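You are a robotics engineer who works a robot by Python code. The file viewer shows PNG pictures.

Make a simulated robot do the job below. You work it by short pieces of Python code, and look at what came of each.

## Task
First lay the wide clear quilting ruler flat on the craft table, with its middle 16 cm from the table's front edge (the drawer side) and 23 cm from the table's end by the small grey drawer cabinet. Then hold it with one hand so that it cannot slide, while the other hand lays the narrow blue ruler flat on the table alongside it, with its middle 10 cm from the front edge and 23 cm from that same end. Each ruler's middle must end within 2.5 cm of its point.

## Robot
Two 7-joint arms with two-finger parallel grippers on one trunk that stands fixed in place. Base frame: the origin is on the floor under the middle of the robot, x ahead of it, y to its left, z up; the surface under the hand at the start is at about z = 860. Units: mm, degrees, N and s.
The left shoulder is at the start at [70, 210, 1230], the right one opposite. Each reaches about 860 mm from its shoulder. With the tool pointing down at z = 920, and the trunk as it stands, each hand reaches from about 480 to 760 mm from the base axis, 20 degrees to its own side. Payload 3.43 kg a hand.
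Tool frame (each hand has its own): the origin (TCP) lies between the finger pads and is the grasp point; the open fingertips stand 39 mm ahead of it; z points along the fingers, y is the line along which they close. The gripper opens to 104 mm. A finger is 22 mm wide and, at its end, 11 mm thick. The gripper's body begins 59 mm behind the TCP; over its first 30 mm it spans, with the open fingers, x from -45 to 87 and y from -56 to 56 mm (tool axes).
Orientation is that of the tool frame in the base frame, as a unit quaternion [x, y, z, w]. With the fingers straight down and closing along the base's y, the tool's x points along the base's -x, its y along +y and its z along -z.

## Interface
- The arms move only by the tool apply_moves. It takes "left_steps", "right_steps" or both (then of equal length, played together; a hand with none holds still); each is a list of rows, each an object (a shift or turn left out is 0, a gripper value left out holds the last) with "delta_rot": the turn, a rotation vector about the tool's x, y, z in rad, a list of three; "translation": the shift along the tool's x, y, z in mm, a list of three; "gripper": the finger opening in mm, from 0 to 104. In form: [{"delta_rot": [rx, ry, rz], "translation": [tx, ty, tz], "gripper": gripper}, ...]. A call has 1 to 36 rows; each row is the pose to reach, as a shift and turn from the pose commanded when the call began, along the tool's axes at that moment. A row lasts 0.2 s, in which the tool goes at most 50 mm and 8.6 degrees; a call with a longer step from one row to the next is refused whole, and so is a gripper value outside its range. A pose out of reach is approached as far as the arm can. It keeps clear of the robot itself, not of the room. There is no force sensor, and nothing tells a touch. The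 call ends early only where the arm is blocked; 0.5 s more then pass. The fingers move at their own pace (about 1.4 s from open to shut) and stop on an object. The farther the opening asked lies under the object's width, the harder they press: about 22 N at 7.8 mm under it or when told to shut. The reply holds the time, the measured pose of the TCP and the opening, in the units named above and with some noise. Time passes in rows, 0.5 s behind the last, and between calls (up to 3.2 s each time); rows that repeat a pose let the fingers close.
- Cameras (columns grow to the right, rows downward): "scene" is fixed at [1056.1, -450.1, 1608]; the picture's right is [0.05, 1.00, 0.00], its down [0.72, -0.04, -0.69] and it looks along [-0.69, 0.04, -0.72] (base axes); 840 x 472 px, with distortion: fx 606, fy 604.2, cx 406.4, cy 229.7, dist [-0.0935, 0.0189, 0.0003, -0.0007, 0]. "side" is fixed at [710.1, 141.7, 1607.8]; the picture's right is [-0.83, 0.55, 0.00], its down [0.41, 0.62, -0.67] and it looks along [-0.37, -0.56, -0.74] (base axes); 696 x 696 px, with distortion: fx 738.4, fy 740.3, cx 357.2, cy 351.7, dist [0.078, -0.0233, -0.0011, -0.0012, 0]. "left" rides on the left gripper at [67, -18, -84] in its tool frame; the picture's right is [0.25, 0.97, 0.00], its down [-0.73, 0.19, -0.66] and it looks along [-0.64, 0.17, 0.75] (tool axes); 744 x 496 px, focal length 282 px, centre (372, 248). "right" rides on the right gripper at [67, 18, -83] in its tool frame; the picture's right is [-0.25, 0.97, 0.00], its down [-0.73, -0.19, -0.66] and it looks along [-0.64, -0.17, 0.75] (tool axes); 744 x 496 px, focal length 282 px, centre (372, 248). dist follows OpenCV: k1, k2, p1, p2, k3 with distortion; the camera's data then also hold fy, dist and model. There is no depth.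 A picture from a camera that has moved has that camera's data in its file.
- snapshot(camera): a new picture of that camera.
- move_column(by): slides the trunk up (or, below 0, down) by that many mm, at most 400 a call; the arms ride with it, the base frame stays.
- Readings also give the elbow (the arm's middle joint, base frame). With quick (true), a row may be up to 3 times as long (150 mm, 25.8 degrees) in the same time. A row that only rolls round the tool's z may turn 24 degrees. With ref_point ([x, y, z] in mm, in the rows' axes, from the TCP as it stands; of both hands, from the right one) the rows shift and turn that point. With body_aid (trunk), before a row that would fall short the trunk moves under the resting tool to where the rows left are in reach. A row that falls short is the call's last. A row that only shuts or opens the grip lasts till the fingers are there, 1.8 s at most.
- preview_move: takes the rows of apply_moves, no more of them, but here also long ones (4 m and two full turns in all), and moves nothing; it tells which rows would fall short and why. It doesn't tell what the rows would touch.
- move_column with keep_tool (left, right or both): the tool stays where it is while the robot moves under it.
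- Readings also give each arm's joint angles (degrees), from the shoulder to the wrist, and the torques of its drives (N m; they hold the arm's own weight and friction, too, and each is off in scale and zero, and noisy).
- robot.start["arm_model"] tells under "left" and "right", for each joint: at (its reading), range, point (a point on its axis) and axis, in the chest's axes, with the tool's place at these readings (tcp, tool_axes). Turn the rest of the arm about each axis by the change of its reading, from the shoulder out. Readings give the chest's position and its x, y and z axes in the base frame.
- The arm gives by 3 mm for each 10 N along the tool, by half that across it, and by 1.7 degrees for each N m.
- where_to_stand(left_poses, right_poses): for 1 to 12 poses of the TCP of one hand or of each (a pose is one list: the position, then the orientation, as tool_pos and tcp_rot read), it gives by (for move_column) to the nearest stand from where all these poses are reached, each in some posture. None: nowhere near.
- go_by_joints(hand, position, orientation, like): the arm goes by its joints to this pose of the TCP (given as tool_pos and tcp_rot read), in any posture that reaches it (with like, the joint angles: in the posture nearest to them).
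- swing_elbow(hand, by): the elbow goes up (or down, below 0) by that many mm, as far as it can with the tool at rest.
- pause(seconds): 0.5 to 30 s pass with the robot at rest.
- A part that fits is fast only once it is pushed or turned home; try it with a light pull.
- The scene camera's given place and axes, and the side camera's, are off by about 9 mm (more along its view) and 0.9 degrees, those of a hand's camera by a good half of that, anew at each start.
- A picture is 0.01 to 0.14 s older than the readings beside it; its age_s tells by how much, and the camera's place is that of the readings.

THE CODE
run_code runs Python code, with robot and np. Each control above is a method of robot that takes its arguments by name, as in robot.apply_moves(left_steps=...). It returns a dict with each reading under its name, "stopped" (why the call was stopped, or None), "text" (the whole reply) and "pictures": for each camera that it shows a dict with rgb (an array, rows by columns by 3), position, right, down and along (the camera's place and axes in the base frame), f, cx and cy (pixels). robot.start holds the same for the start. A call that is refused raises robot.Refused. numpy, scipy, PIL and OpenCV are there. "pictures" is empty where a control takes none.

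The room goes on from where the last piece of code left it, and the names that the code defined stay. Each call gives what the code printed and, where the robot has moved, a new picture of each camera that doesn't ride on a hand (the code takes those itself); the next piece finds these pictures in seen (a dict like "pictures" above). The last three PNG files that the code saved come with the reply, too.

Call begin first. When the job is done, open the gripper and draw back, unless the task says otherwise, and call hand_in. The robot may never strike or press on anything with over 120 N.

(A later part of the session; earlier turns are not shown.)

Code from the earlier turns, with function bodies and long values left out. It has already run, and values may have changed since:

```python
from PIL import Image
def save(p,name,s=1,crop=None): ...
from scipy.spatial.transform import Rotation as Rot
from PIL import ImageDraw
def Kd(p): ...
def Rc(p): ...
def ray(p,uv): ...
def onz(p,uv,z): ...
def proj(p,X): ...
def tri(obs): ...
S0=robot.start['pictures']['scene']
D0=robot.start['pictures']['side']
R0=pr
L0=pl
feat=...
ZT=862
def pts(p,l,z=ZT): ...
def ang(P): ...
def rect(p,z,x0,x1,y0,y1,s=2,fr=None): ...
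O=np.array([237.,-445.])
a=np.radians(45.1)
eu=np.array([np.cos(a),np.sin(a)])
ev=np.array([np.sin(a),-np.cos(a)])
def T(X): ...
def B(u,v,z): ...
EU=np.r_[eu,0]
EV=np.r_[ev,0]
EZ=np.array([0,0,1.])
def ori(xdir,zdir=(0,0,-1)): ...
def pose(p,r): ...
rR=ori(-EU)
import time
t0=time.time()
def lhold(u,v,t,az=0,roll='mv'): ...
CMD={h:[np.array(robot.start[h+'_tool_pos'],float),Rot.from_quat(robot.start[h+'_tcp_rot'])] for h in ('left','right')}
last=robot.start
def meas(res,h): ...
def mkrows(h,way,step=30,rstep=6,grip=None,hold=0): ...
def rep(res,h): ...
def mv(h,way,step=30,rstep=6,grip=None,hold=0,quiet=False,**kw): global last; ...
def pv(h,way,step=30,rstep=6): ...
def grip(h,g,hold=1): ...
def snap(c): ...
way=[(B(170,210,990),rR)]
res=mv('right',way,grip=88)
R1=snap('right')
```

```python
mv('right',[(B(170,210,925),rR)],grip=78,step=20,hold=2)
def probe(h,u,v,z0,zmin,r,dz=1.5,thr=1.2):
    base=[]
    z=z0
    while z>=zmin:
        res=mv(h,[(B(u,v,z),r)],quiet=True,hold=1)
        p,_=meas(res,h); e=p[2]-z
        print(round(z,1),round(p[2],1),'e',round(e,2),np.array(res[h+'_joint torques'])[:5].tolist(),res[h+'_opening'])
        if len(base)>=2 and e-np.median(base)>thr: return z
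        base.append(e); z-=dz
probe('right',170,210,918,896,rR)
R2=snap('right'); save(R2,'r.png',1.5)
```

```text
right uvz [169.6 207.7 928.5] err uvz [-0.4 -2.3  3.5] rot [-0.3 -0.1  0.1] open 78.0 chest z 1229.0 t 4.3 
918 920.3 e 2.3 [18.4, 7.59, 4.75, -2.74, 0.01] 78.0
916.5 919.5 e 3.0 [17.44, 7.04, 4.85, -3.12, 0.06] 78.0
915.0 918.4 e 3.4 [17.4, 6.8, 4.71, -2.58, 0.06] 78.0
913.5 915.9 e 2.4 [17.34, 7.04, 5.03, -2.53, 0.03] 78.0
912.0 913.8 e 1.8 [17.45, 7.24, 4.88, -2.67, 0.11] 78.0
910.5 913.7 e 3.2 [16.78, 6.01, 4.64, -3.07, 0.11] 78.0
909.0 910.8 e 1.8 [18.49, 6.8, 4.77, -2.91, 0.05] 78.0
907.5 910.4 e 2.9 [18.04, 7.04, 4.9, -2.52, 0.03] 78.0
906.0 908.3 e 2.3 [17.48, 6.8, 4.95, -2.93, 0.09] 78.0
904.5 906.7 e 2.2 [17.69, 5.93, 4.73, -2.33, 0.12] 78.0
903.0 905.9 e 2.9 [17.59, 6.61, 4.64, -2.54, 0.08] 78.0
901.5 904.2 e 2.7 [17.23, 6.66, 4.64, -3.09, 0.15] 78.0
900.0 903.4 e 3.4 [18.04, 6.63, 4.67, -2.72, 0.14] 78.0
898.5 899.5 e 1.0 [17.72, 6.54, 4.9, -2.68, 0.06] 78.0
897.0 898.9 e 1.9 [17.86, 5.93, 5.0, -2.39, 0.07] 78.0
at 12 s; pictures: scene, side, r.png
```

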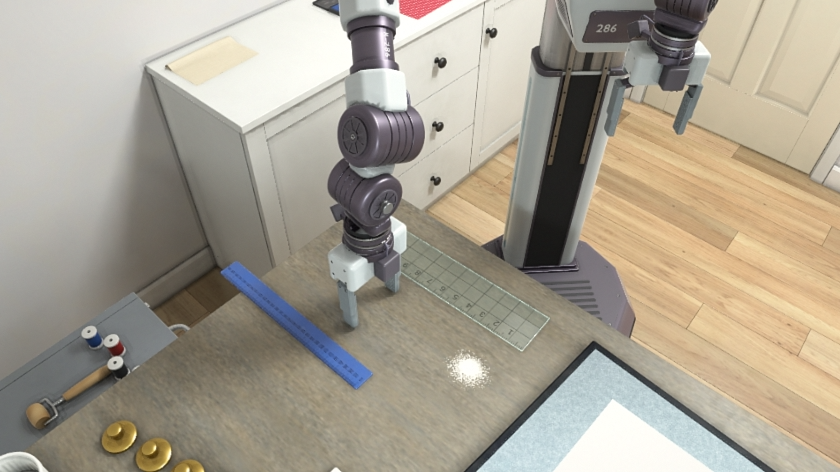

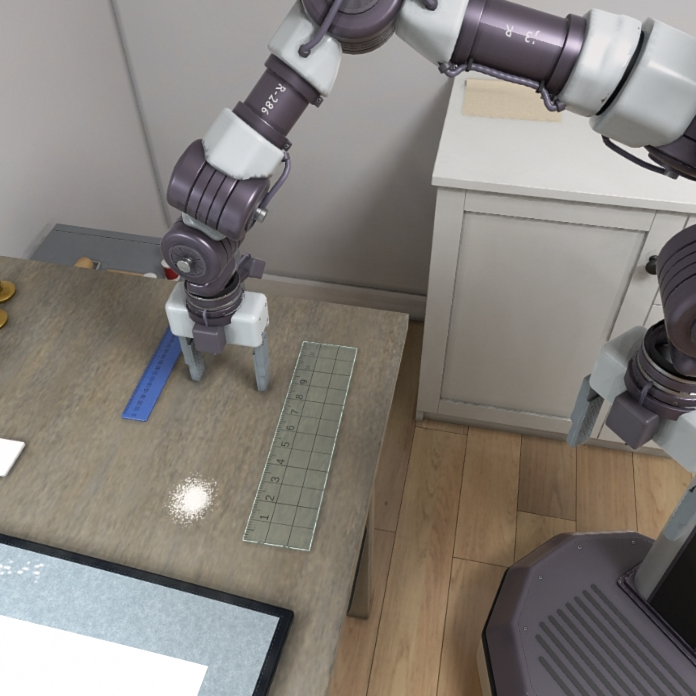

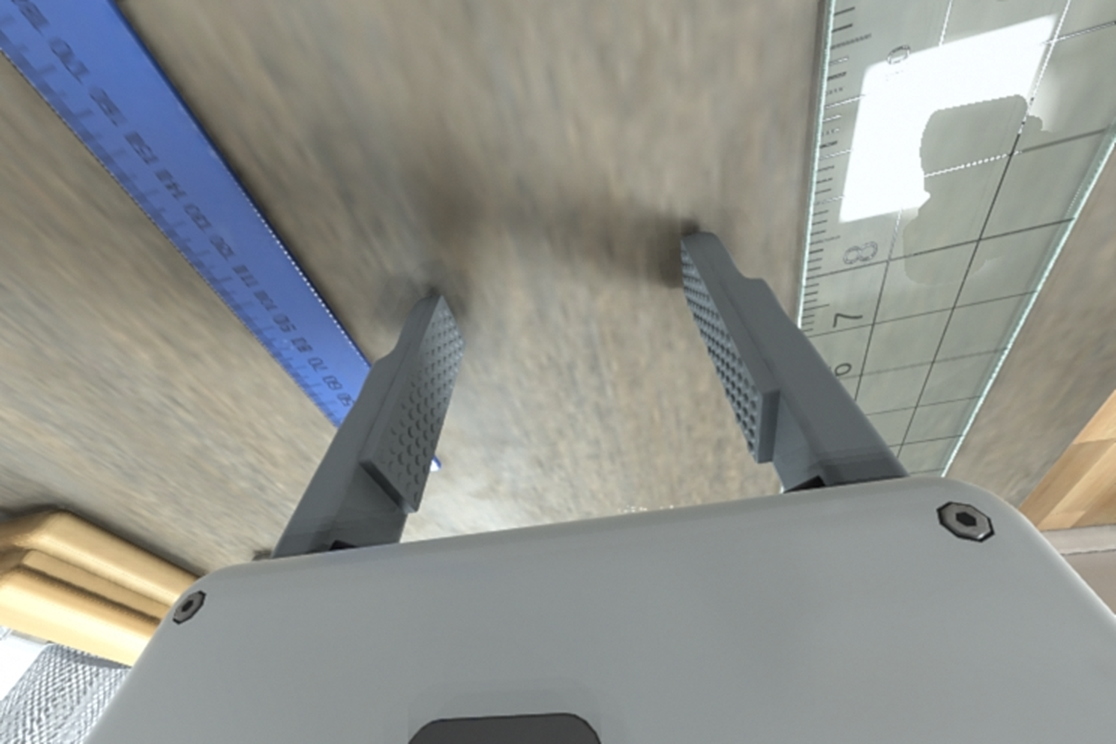

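```python
def avg(h,n=4,cam='right'):
    P=[];Tq=[];Q=[]
    for i in range(n):
        r=robot.pause(seconds=0.5); p,q=meas(r,h); P.append(p);Tq.append(r[h+'_joint torques']);Q.append(q.as_quat())
    return np.mean(P,0),np.mean(Tq,0),Rot.from_quat(Q).mean()
def probe(h,p0,r,n,dz=1.0,tthr=2.5,j=0):
    p,tb,_=avg(h,3); print('base',round(p[2],1),np.round(tb,2).tolist())
    for i in range(1,n+1):
        pc=np.array(p0)-EZ*dz*i
        mv(h,[(pc,r)],quiet=True)
        p,t,_=avg(h,3)
        print(round(pc[2],1),round(p[2],1),'e',round(p[2]-pc[2],2),np.round(t-tb,2).tolist())
        if abs(t[j]-tb[j])>tthr: break
probe('right',CMD['right'][0],rR,9)
R2=snap('right'); save(R2,'r.png',1.5)
```

```text
base 899.0 [17.94, 6.24, 4.41, -2.64, 0.03, 0.14, 0.04]
896.0 898.7 e 2.7 [-0.1, -0.07, 0.07, 0.06, 0.01, -0.01, 0.01]
895.0 897.3 e 2.3 [0.03, -0.27, 0.31, -0.08, 0.02, 0.01, -0.01]
894.0 897.3 e 3.3 [-0.3, -0.15, 0.1, -0.05, -0.0, 0.05, 0.01]
893.0 895.9 e 2.87 [-0.2, -0.4, 0.19, 0.22, -0.01, 0.01, -0.04]
892.0 895.1 e 3.1 [-1.07, -0.71, -0.8, -0.15, -0.06, -0.39, 0.0]
891.0 895.1 e 4.1 [-1.19, -0.43, -0.89, -0.47, -0.08, -0.47, -0.02]
890.0 895.1 e 5.1 [-2.28, -0.83, -0.98, 0.13, 0.01, -0.39, 0.01]
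889.0 895.0 e 6.0 [-3.55, -0.87, -1.0, 1.25, 0.13, -0.11, 0.0]
at 29 s; pictures: scene, side, r.png
```

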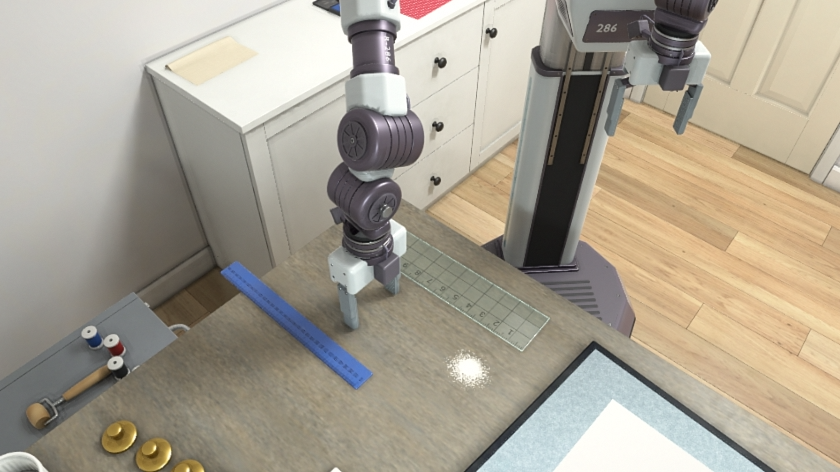

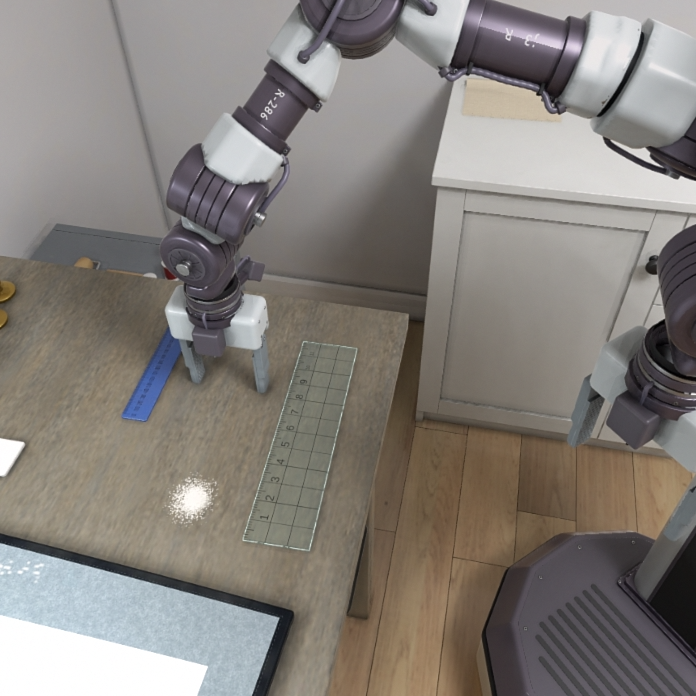

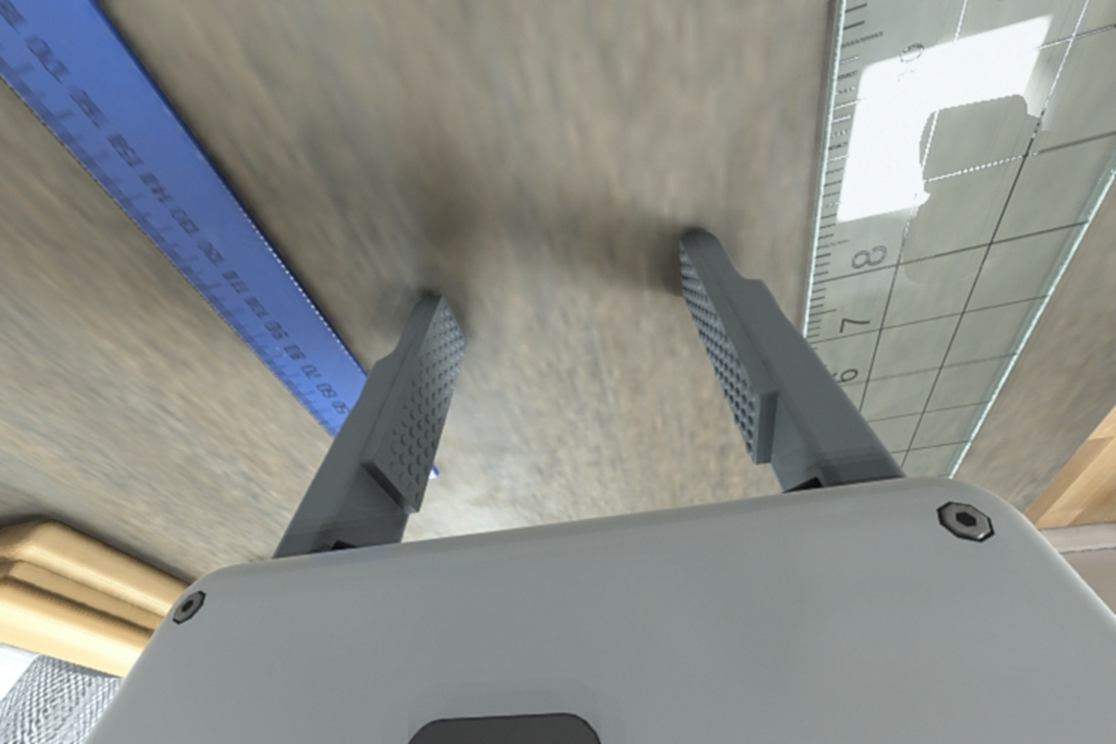

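```python
Rc78=R2
mv('right',[(B(170,210,920),rR)])
grip('right',32)
R3=snap('right'); save(R3,'r.png',1.5)
# fingertip positions in tool frame from the hand camera
def tool_ray(uv):
    o=np.array([67,18,-83.]); Rm=np.array([[-0.2523,0.9676,0],[-0.731,-0.190,-0.6554],[-0.634,-0.166,0.7553]])
    return o,Rm.T@np.array([(uv[0]-372)/281.5,(uv[1]-248)/281.5,1])
def at_y(uv,y):
    o,v=tool_ray(np.array(uv)/1.5); return o+v*(y-o[1])/v[1]
print(at_y((721,222),52),at_y((410,296),-52),at_y((697,232),44),at_y((428,296),-44),at_y((681,237),39),at_y((441,295),-39))
```

```text
right uvz [169.6 208.5 923.1] err uvz [-0.4 -1.5  3.1] rot [-0.3 -0.2  0.1] open 78.4 chest z 1228.9 t 29.9 
right uvz [171.5 209.  921.8] err uvz [ 1.5 -1.   1.8] rot [ 0.1 -0.2  0.1] open 32.3 chest z 1228.9 t 31.0 
[ 8.7 52.  39.2] [  5.5 -52.   46.8] [ 9.7 44.  34.3] [  5.7 -44.   43. ] [10.7 39.  31.7] [  5.5 -39.   41.8]
at 31 s; pictures: scene, side, r.png
```

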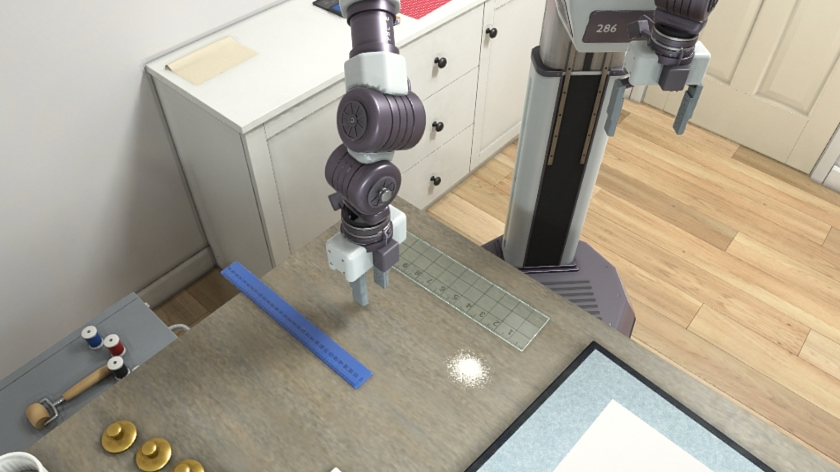

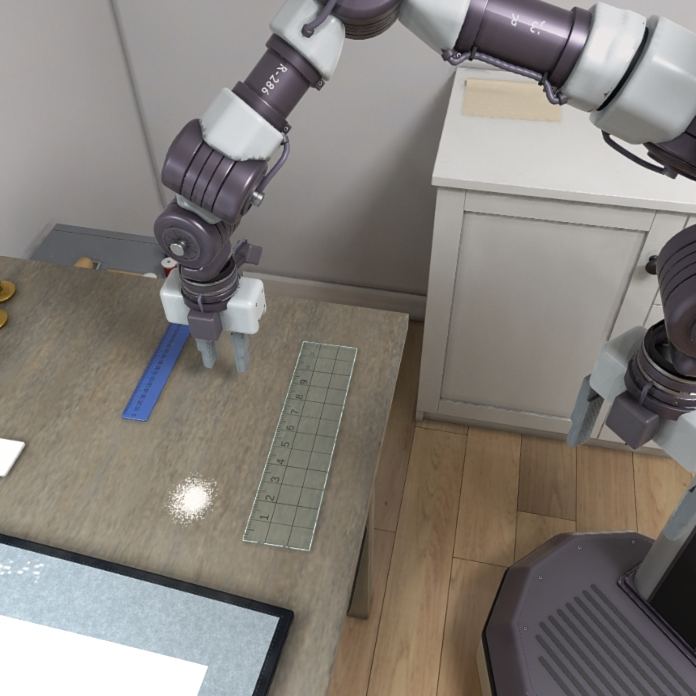

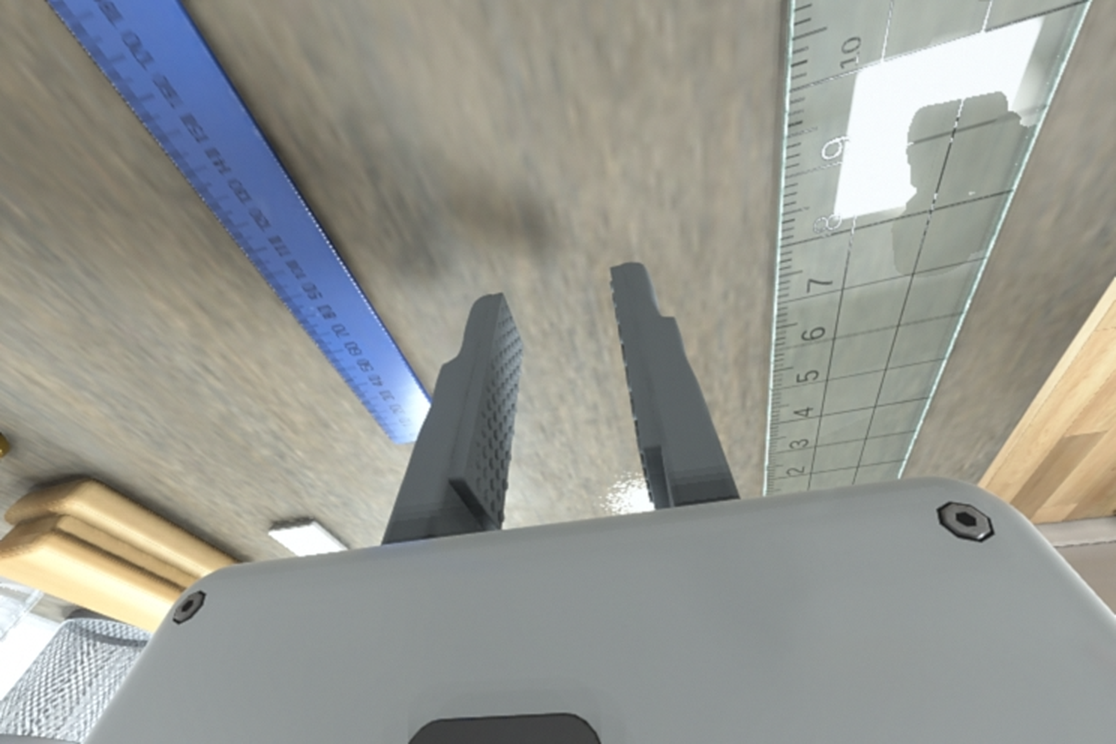

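```python
mv('right',[(B(170,210,893),rR)],step=10,hold=1)
probe('right',CMD['right'][0],rR,14)
Rc32=snap('right'); save(Rc32,'r.png',1.5)
mv('right',[(B(170,210,925),rR)],step=15)
```

```text
right uvz [170.6 209.2 894.3] err uvz [ 0.6 -0.8  1.3] rot [ 0.1 -0.2  0.1] open 32.3 chest z 1228.9 t 32.2 
base 894.4 [17.85, 5.74, 4.39, -2.49, 0.02, 0.17, 0.0]
892.0 894.1 e 2.1 [0.03, 0.73, 0.05, -0.42, 0.01, -0.01, 0.06]
891.0 893.2 e 2.2 [0.12, -0.07, 0.14, -0.37, 0.01, 0.01, 0.01]
890.0 892.5 e 2.5 [-0.05, -0.02, -0.12, -0.19, 0.0, 0.0, 0.04]
889.0 891.4 e 2.37 [-0.04, 0.26, -0.14, -0.06, 0.01, -0.04, 0.01]
888.0 891.0 e 3.03 [-0.06, 0.26, -0.1, -0.22, 0.0, -0.01, 0.05]
887.0 887.8 e 0.83 [0.18, -0.02, -0.02, -0.21, 0.04, -0.03, -0.0]
886.0 888.1 e 2.1 [0.11, 0.1, -0.02, -0.22, 0.05, -0.04, -0.02]
885.0 888.1 e 3.1 [-0.13, 0.06, 0.05, -0.27, -0.01, -0.06, 0.05]
884.0 886.2 e 2.2 [0.23, -0.04, 0.23, -0.03, 0.12, -0.06, 0.0]
883.0 886.2 e 3.2 [-0.93, -0.02, -0.26, -0.08, 0.32, -0.01, 0.04]
882.0 886.2 e 4.2 [-1.99, -0.06, -0.11, 0.45, 0.47, -0.01, 0.02]
881.0 886.2 e 5.2 [-2.62, 0.1, -0.25, 0.6, 0.66, -0.12, 0.02]
right uvz [169.7 206.1 927.4] err uvz [-0.3 -3.9  2.4] rot [ 0.1 -0.2  0.1] open 32.6 chest z 1229.3 t 58.5
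at 59 s; pictures: scene, side, r.png
```

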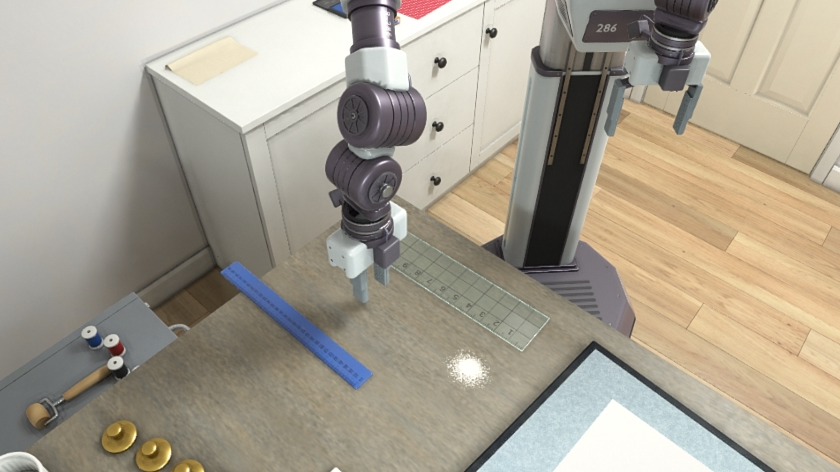

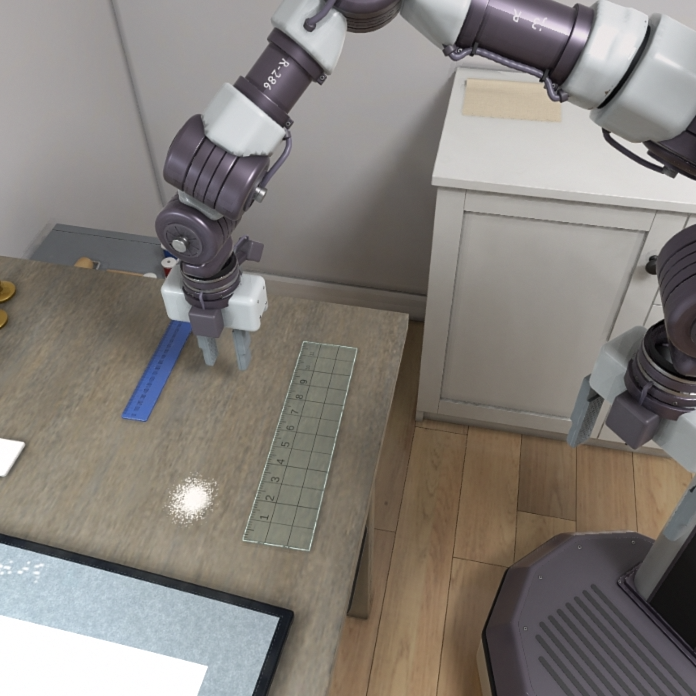

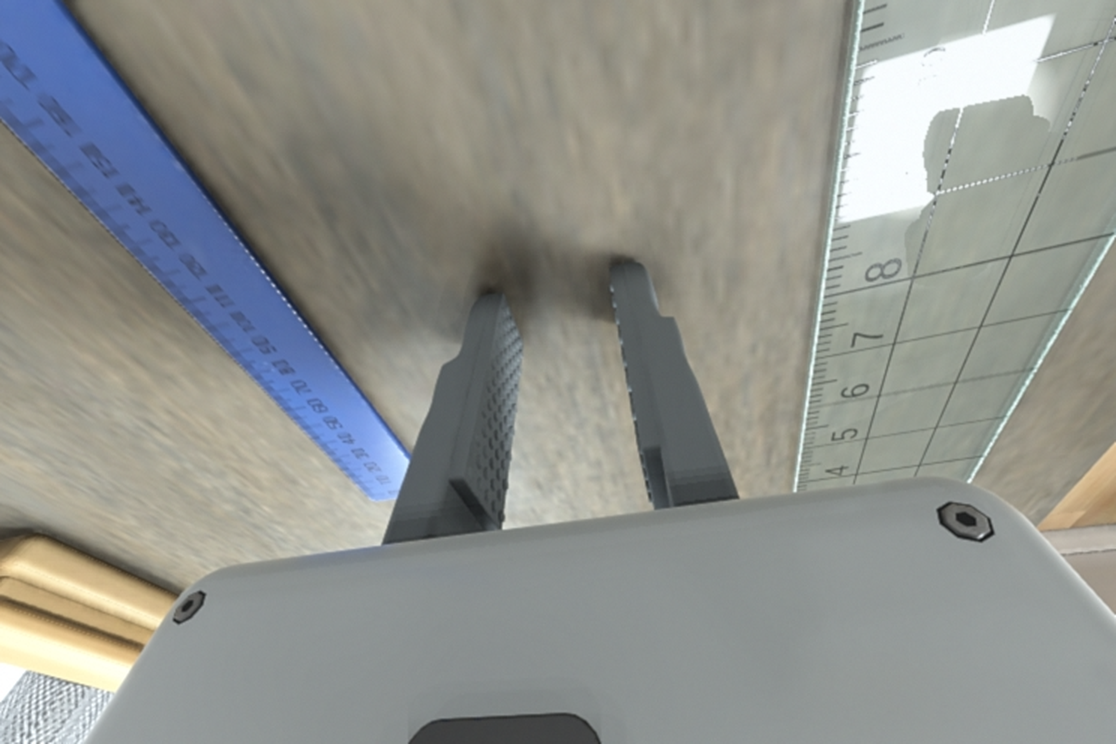

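```python
ZT=860
def rz(deg): return Rot.from_rotvec(EZ*np.radians(deg))*rR   # +deg: the ruler axis turns from +u towards -v
def top(p,z,u0,u1,v0,v1,s=2,grid=50,marks=()):
    im=Image.fromarray(rect(p,z,u0,u1,v0,v1,s,(O,eu,ev))[:, ::-1].copy())  # u grows to the left, v up
    d=ImageDraw.Draw(im)
    X=lambda u:(u1-u)*s-1; Y=lambda v:(v1-v)*s-1
    if grid:
        for u in range(int(np.ceil(u0/grid))*grid,u1,grid):
            d.line([(X(u),0),(X(u),im.height)],fill=(255,0,0),width=1); d.text((X(u)+2,2),str(u),fill=(255,255,0))
        for v in range(int(np.ceil(v0/grid))*grid,v1,grid):
            d.line([(0,Y(v)),(im.width,Y(v))],fill=(255,0,0),width=1); d.text((2,Y(v)+2),str(v),fill=(255,255,0))
    for u,v in marks: d.ellipse([X(u)-3,Y(v)-3,X(u)+3,Y(v)+3],outline=(0,255,0))
    return im
mv('right',[(B(170,200,1010),rR),(B(120,92,1010),rz(1.8))],grip=92,hold=2)
R4=snap('right')
mv('right',[(B(233,92,935),rz(1.8))],hold=2)
R5=snap('right'); save(R5,'r.png',1.5)
top(R4,863,-20,420,-20,220,2.5).save('t1.png')
top(R5,863,-20,420,-20,220,2.5).save('t2.png')
```

```text
right uvz [ 119.8   91.4 1011.1] err uvz [-0.2 -0.6  1.1] rot [ 0.1 -0.1 -0.1] open 91.5 chest z 1229.1 t 60.6 
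right uvz [232.7  89.  937.2] err uvz [-0.3 -3.   2.2] rot [ 0.1 -0.1 -0.1] open 91.5 chest z 1229.1 t 62.4
at 62 s; pictures: scene, side, r.png, t1.png, t2.png
```

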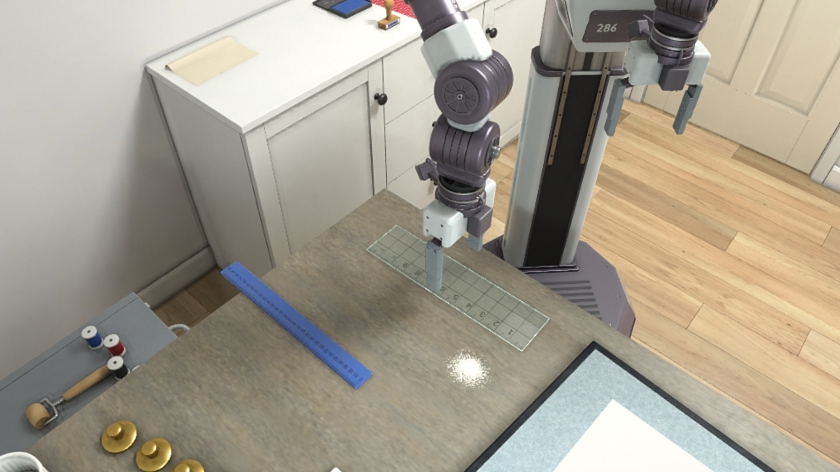

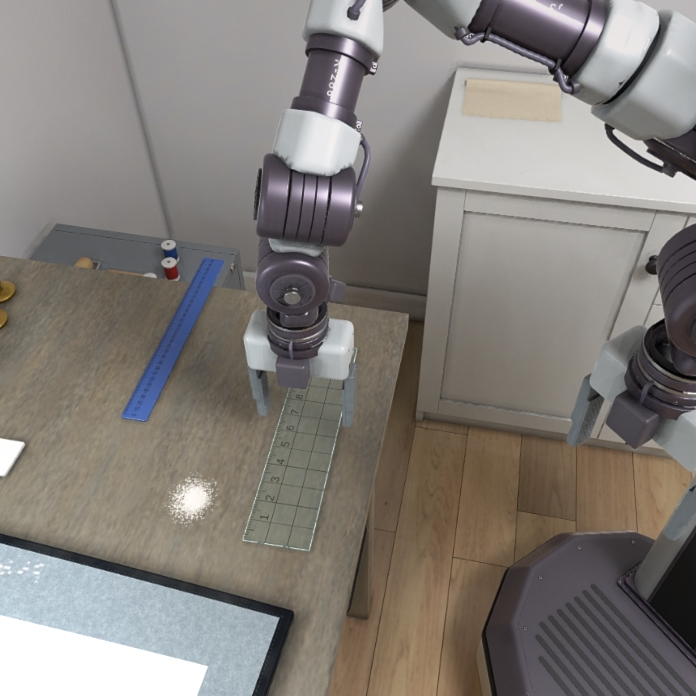

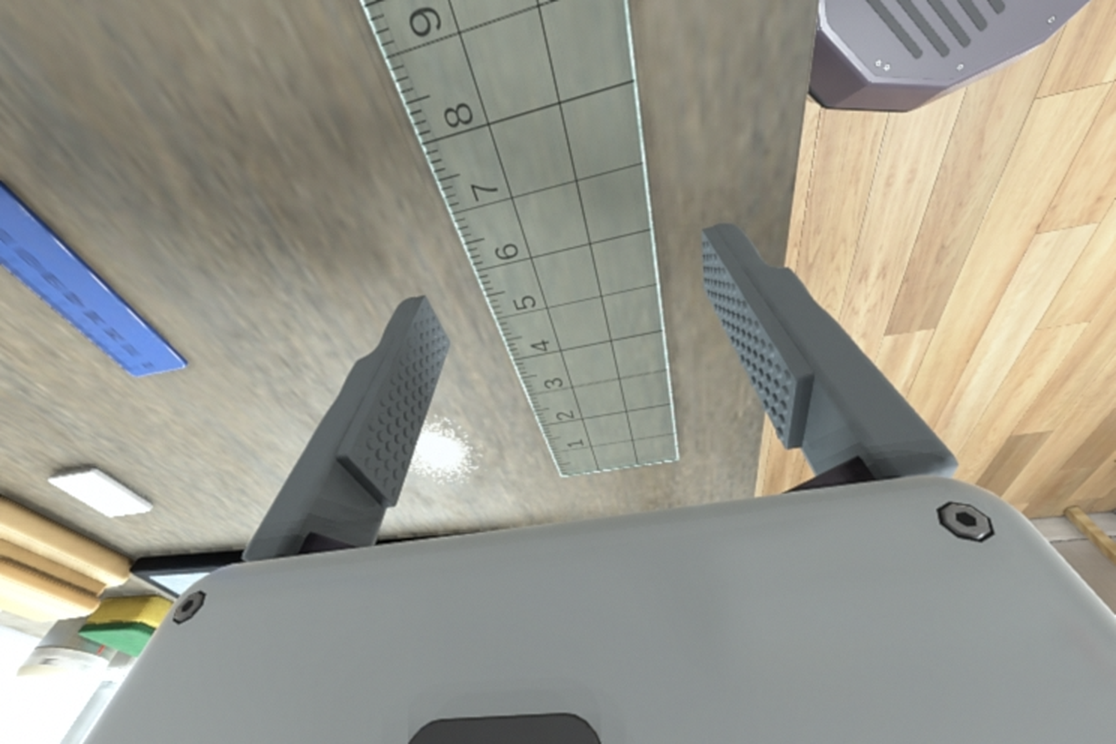

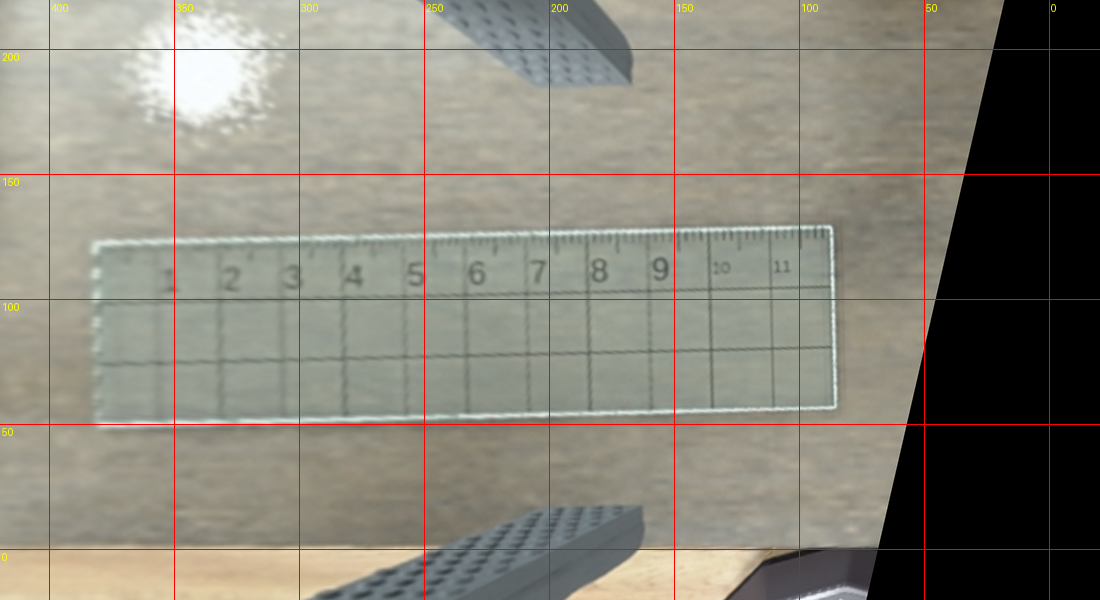

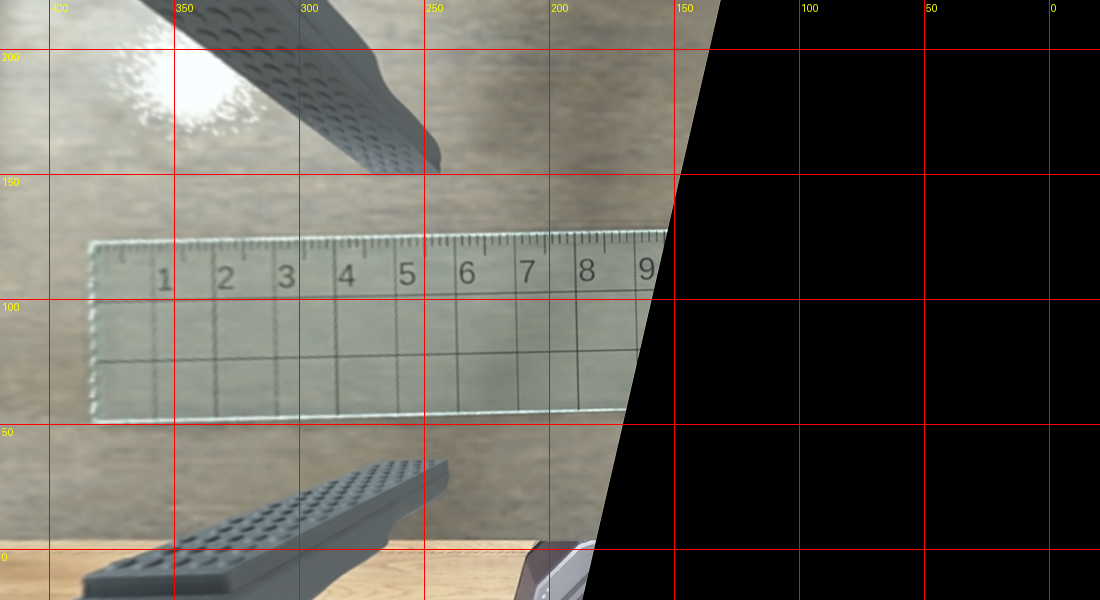

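```python
rc=rz(1.4)
mv('right',[(B(235,92,912),rc)],grip=87,step=12,hold=1)
mv('right',[(B(235,92,897),rc)],step=6,hold=2)
p,t,q=avg('right',3); print(np.r_[T(p),p[2]],t)
R6=snap('right'); save(R6,'r.png',1.5)
```

```text
right uvz [233.4  91.3 914.4] err uvz [-1.6 -0.7  2.4] rot [ 0.3 -0.   0.3] open 86.8 chest z 1229.1 t 63.4 
right uvz [235.   90.9 897.8] err uvz [ 0.  -1.1  0.8] rot [ 0.3 -0.   0.3] open 86.8 chest z 1229.1 t 64.5 
[234.9  90.9 897.8] [17.4  4.6  4.7 -1.2  0.   0.2  0. ]
at 66 s; pictures: scene, side, r.png
```

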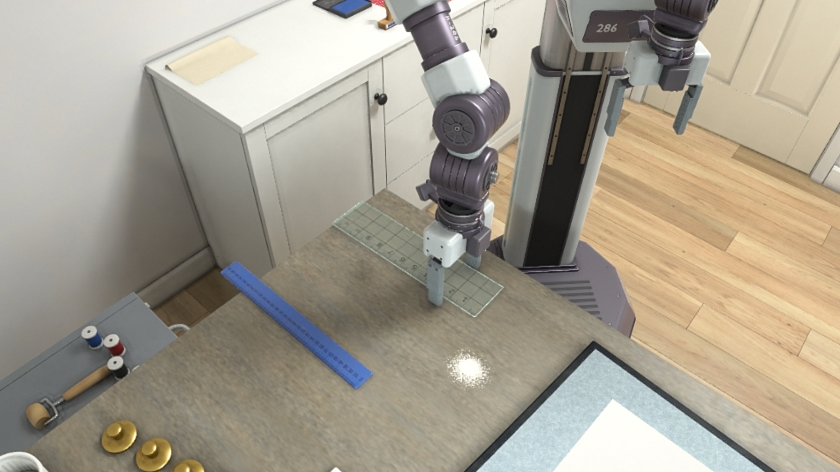

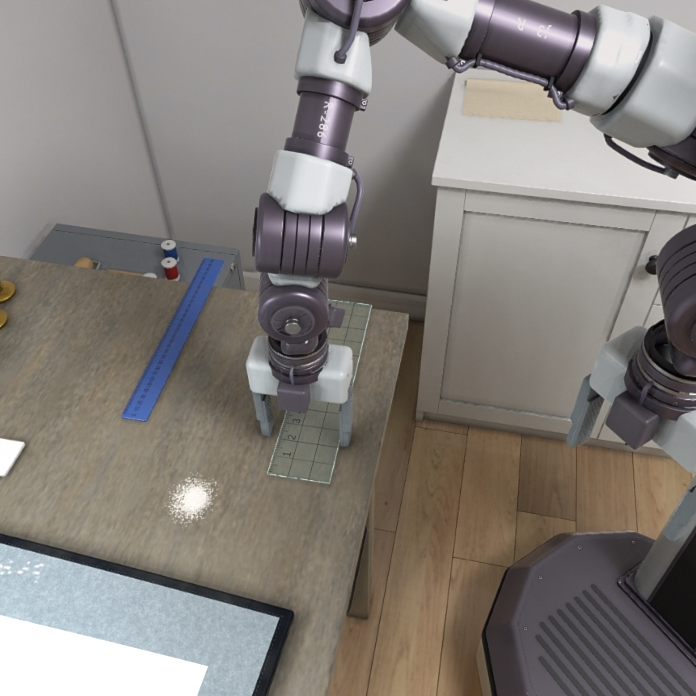

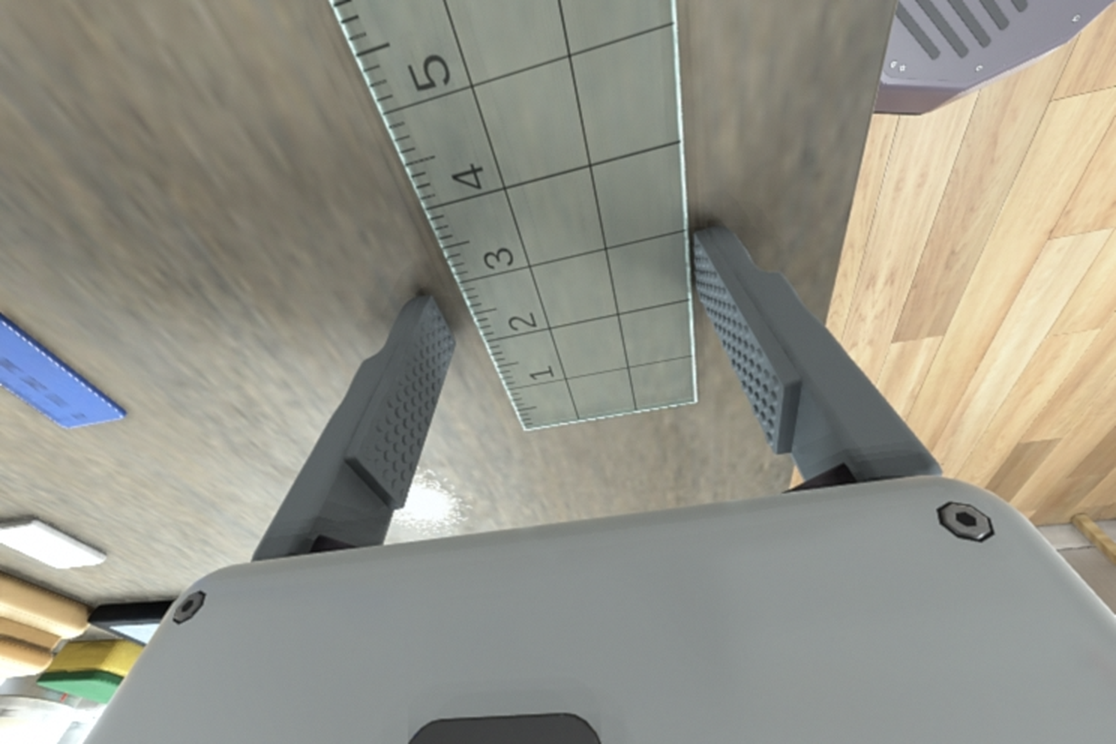

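```python
mv('right',[(B(235,90,935),rc)],grip=92,step=12,hold=1)
mv('right',[(B(60,90,1000),rc)],hold=2)
R7=snap('right')
robot.pause(seconds=2)
R8=snap('right'); save(R8,'r.png',1.5)
top(R7,863,-40,400,-20,220,2.5).save('t1.png')
top(R8,863,-40,400,-20,220,2.5).save('t2.png')
```

```text
right uvz [233.7  89.1 936.6] err uvz [-1.3 -0.9  1.6] rot [0.1 0.  0. ] open 91.3 chest z 1229.1 t 67.4 
right uvz [  60.4   87.4 1001.6] err uvz [ 0.4 -2.6  1.6] rot [0.1 0.  0. ] open 91.3 chest z 1229.2 t 69.5
at 72 s; pictures: scene, side, r.png, t1.png, t2.png
```

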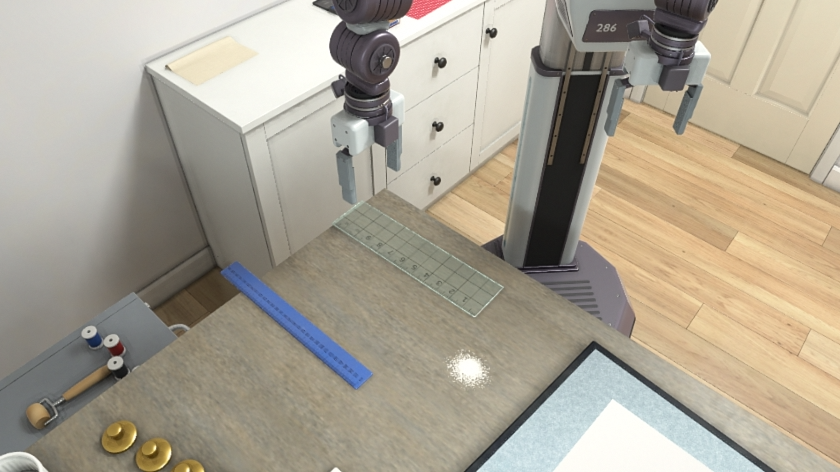

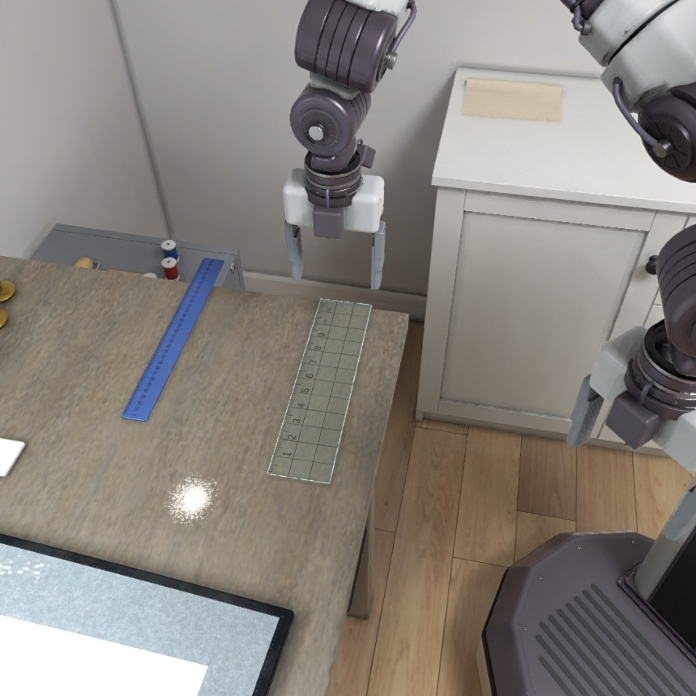

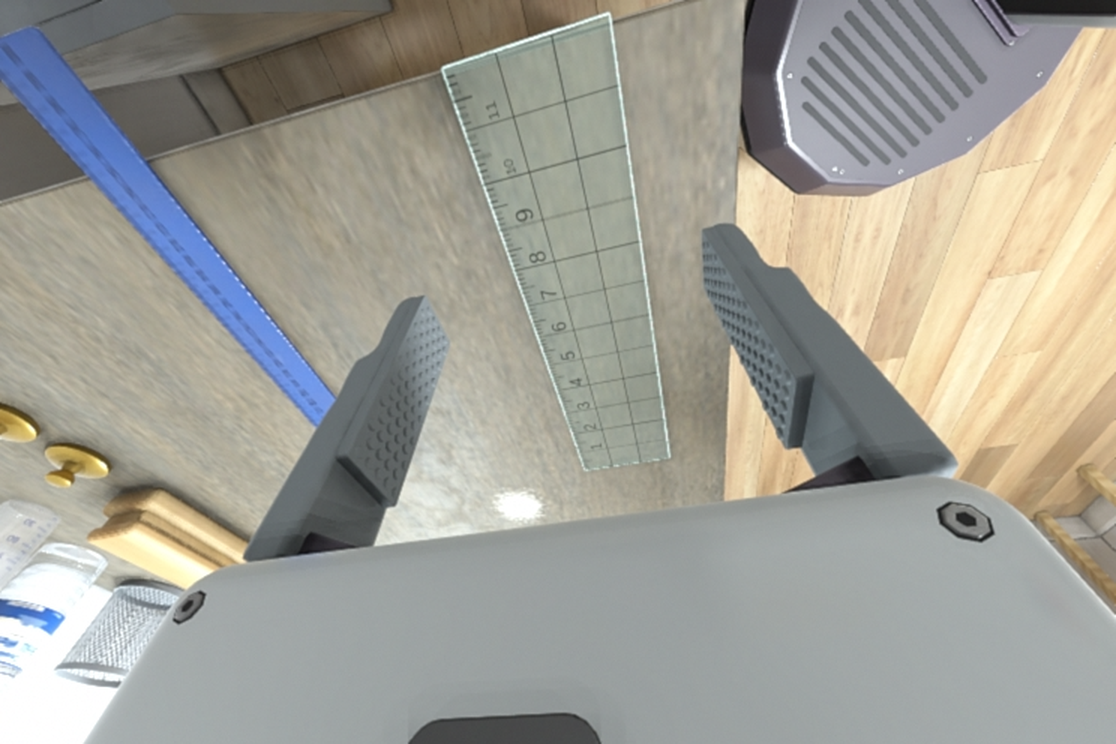

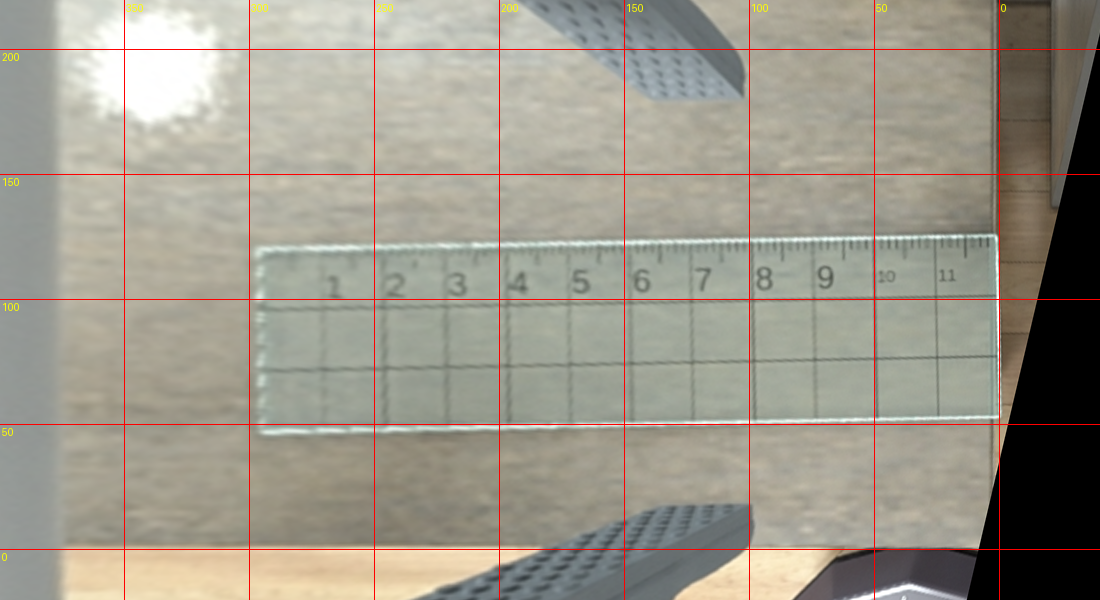

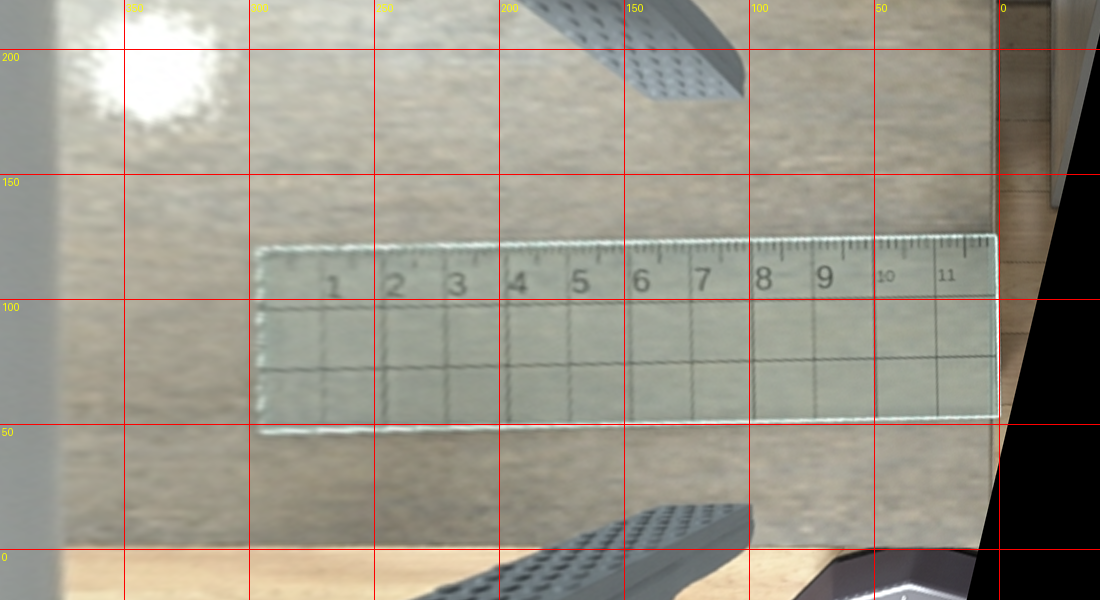

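```python
rc=rz(1.1)
mv('right',[(B(148,89,935),rc)],hold=1)
mv('right',[(B(148,89,912),rc)],grip=88,step=12,hold=1)
R9=snap('right')
top(R9,863,40,340,0,180,3).save('t1.png')
save(R9,'r.png',1.5)
```

```text
right uvz [147.8  86.  937.5] err uvz [-0.2 -3.   2.5] rot [0.1 0.  0.3] open 91.3 chest z 1229.2 t 73.1 
right uvz [147.8  85.7 914.2] err uvz [-0.2 -3.3  2.2] rot [ 0.1  0.1 -0. ] open 87.7 chest z 1229.2 t 74.1
at 74 s; pictures: scene, side, t1.png, r.png
```

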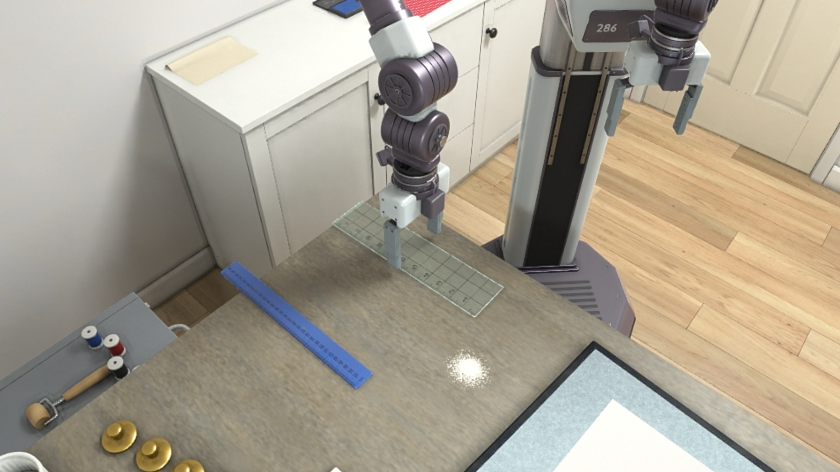

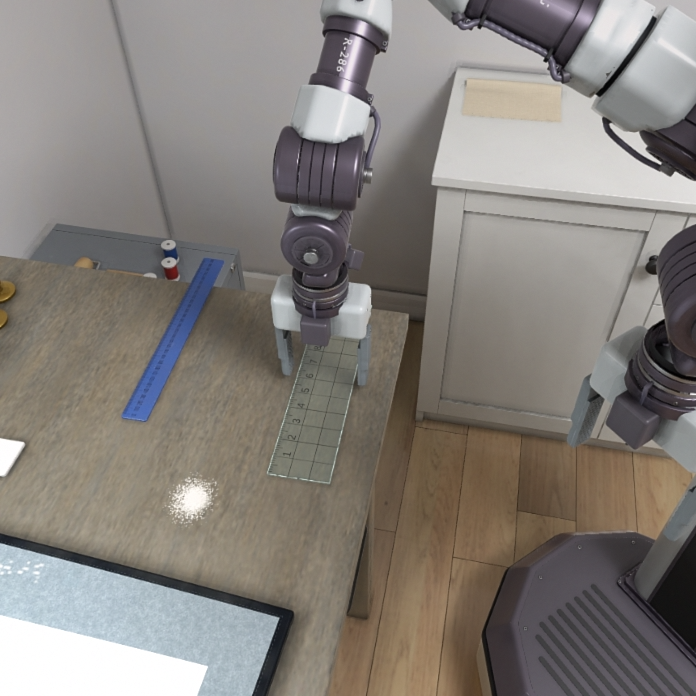

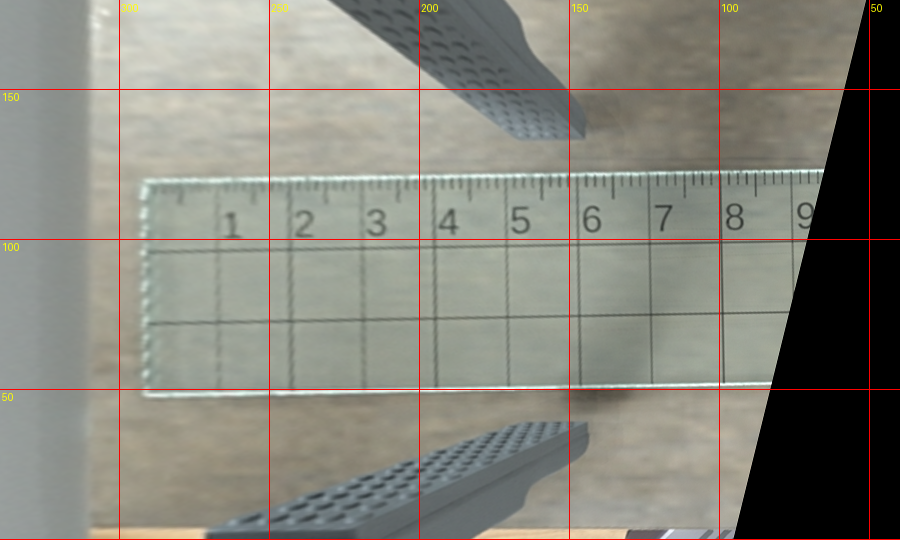

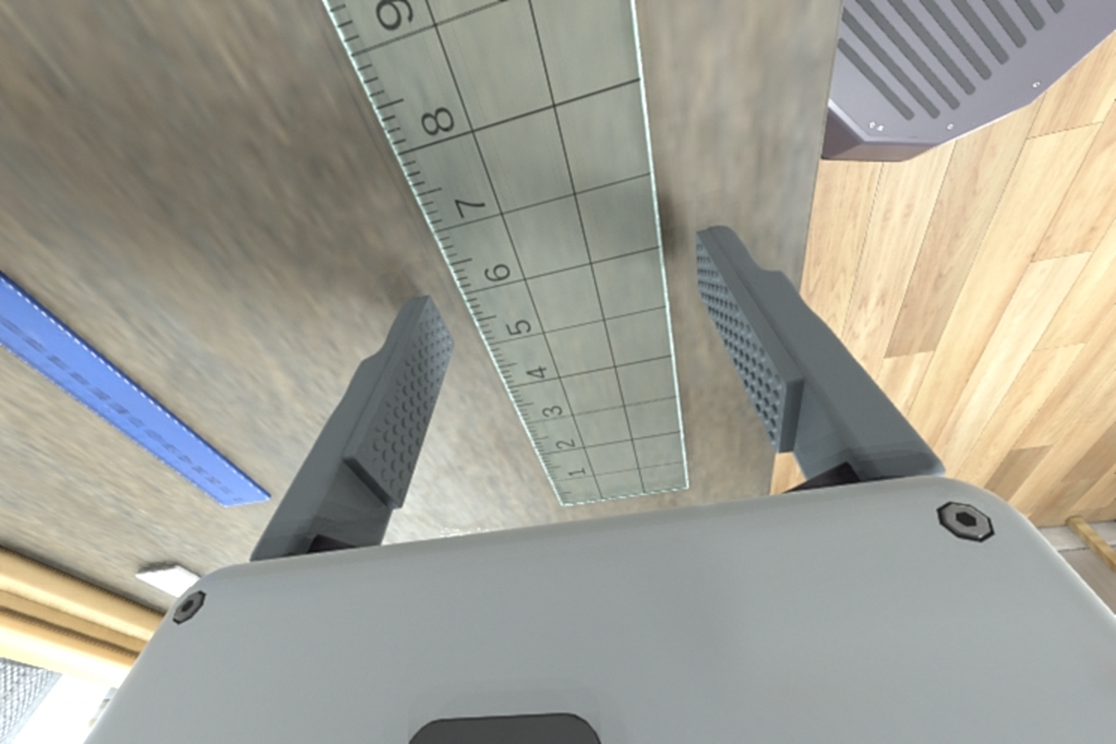

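```python
mv('right',[(B(147,89,900),rc)],step=6,hold=1)
mv('right',[(B(147,89,895.5),rc)],step=3,grip=84,hold=2)
p,t,q=avg('right',3); print(np.r_[T(p),p[2]],t)
R10=snap('right'); save(R10,'r.png',1.5)
```

```text
right uvz [146.5  87.4 903.1] err uvz [-0.5 -1.6  3.1] rot [ 0.1  0.1 -0. ] open 87.7 chest z 1229.2 t 75.2 
right uvz [147.   87.9 897.1] err uvz [-0.  -1.1  1.6] rot [-0.  -0.3 -0.2] open 83.8 chest z 1229.2 t 76.1 
[147.   87.9 897.2] [14.1  7.3  4.9 -0.7  0.1  0.2 -0. ]
at 78 s; pictures: scene, side, r.png
```

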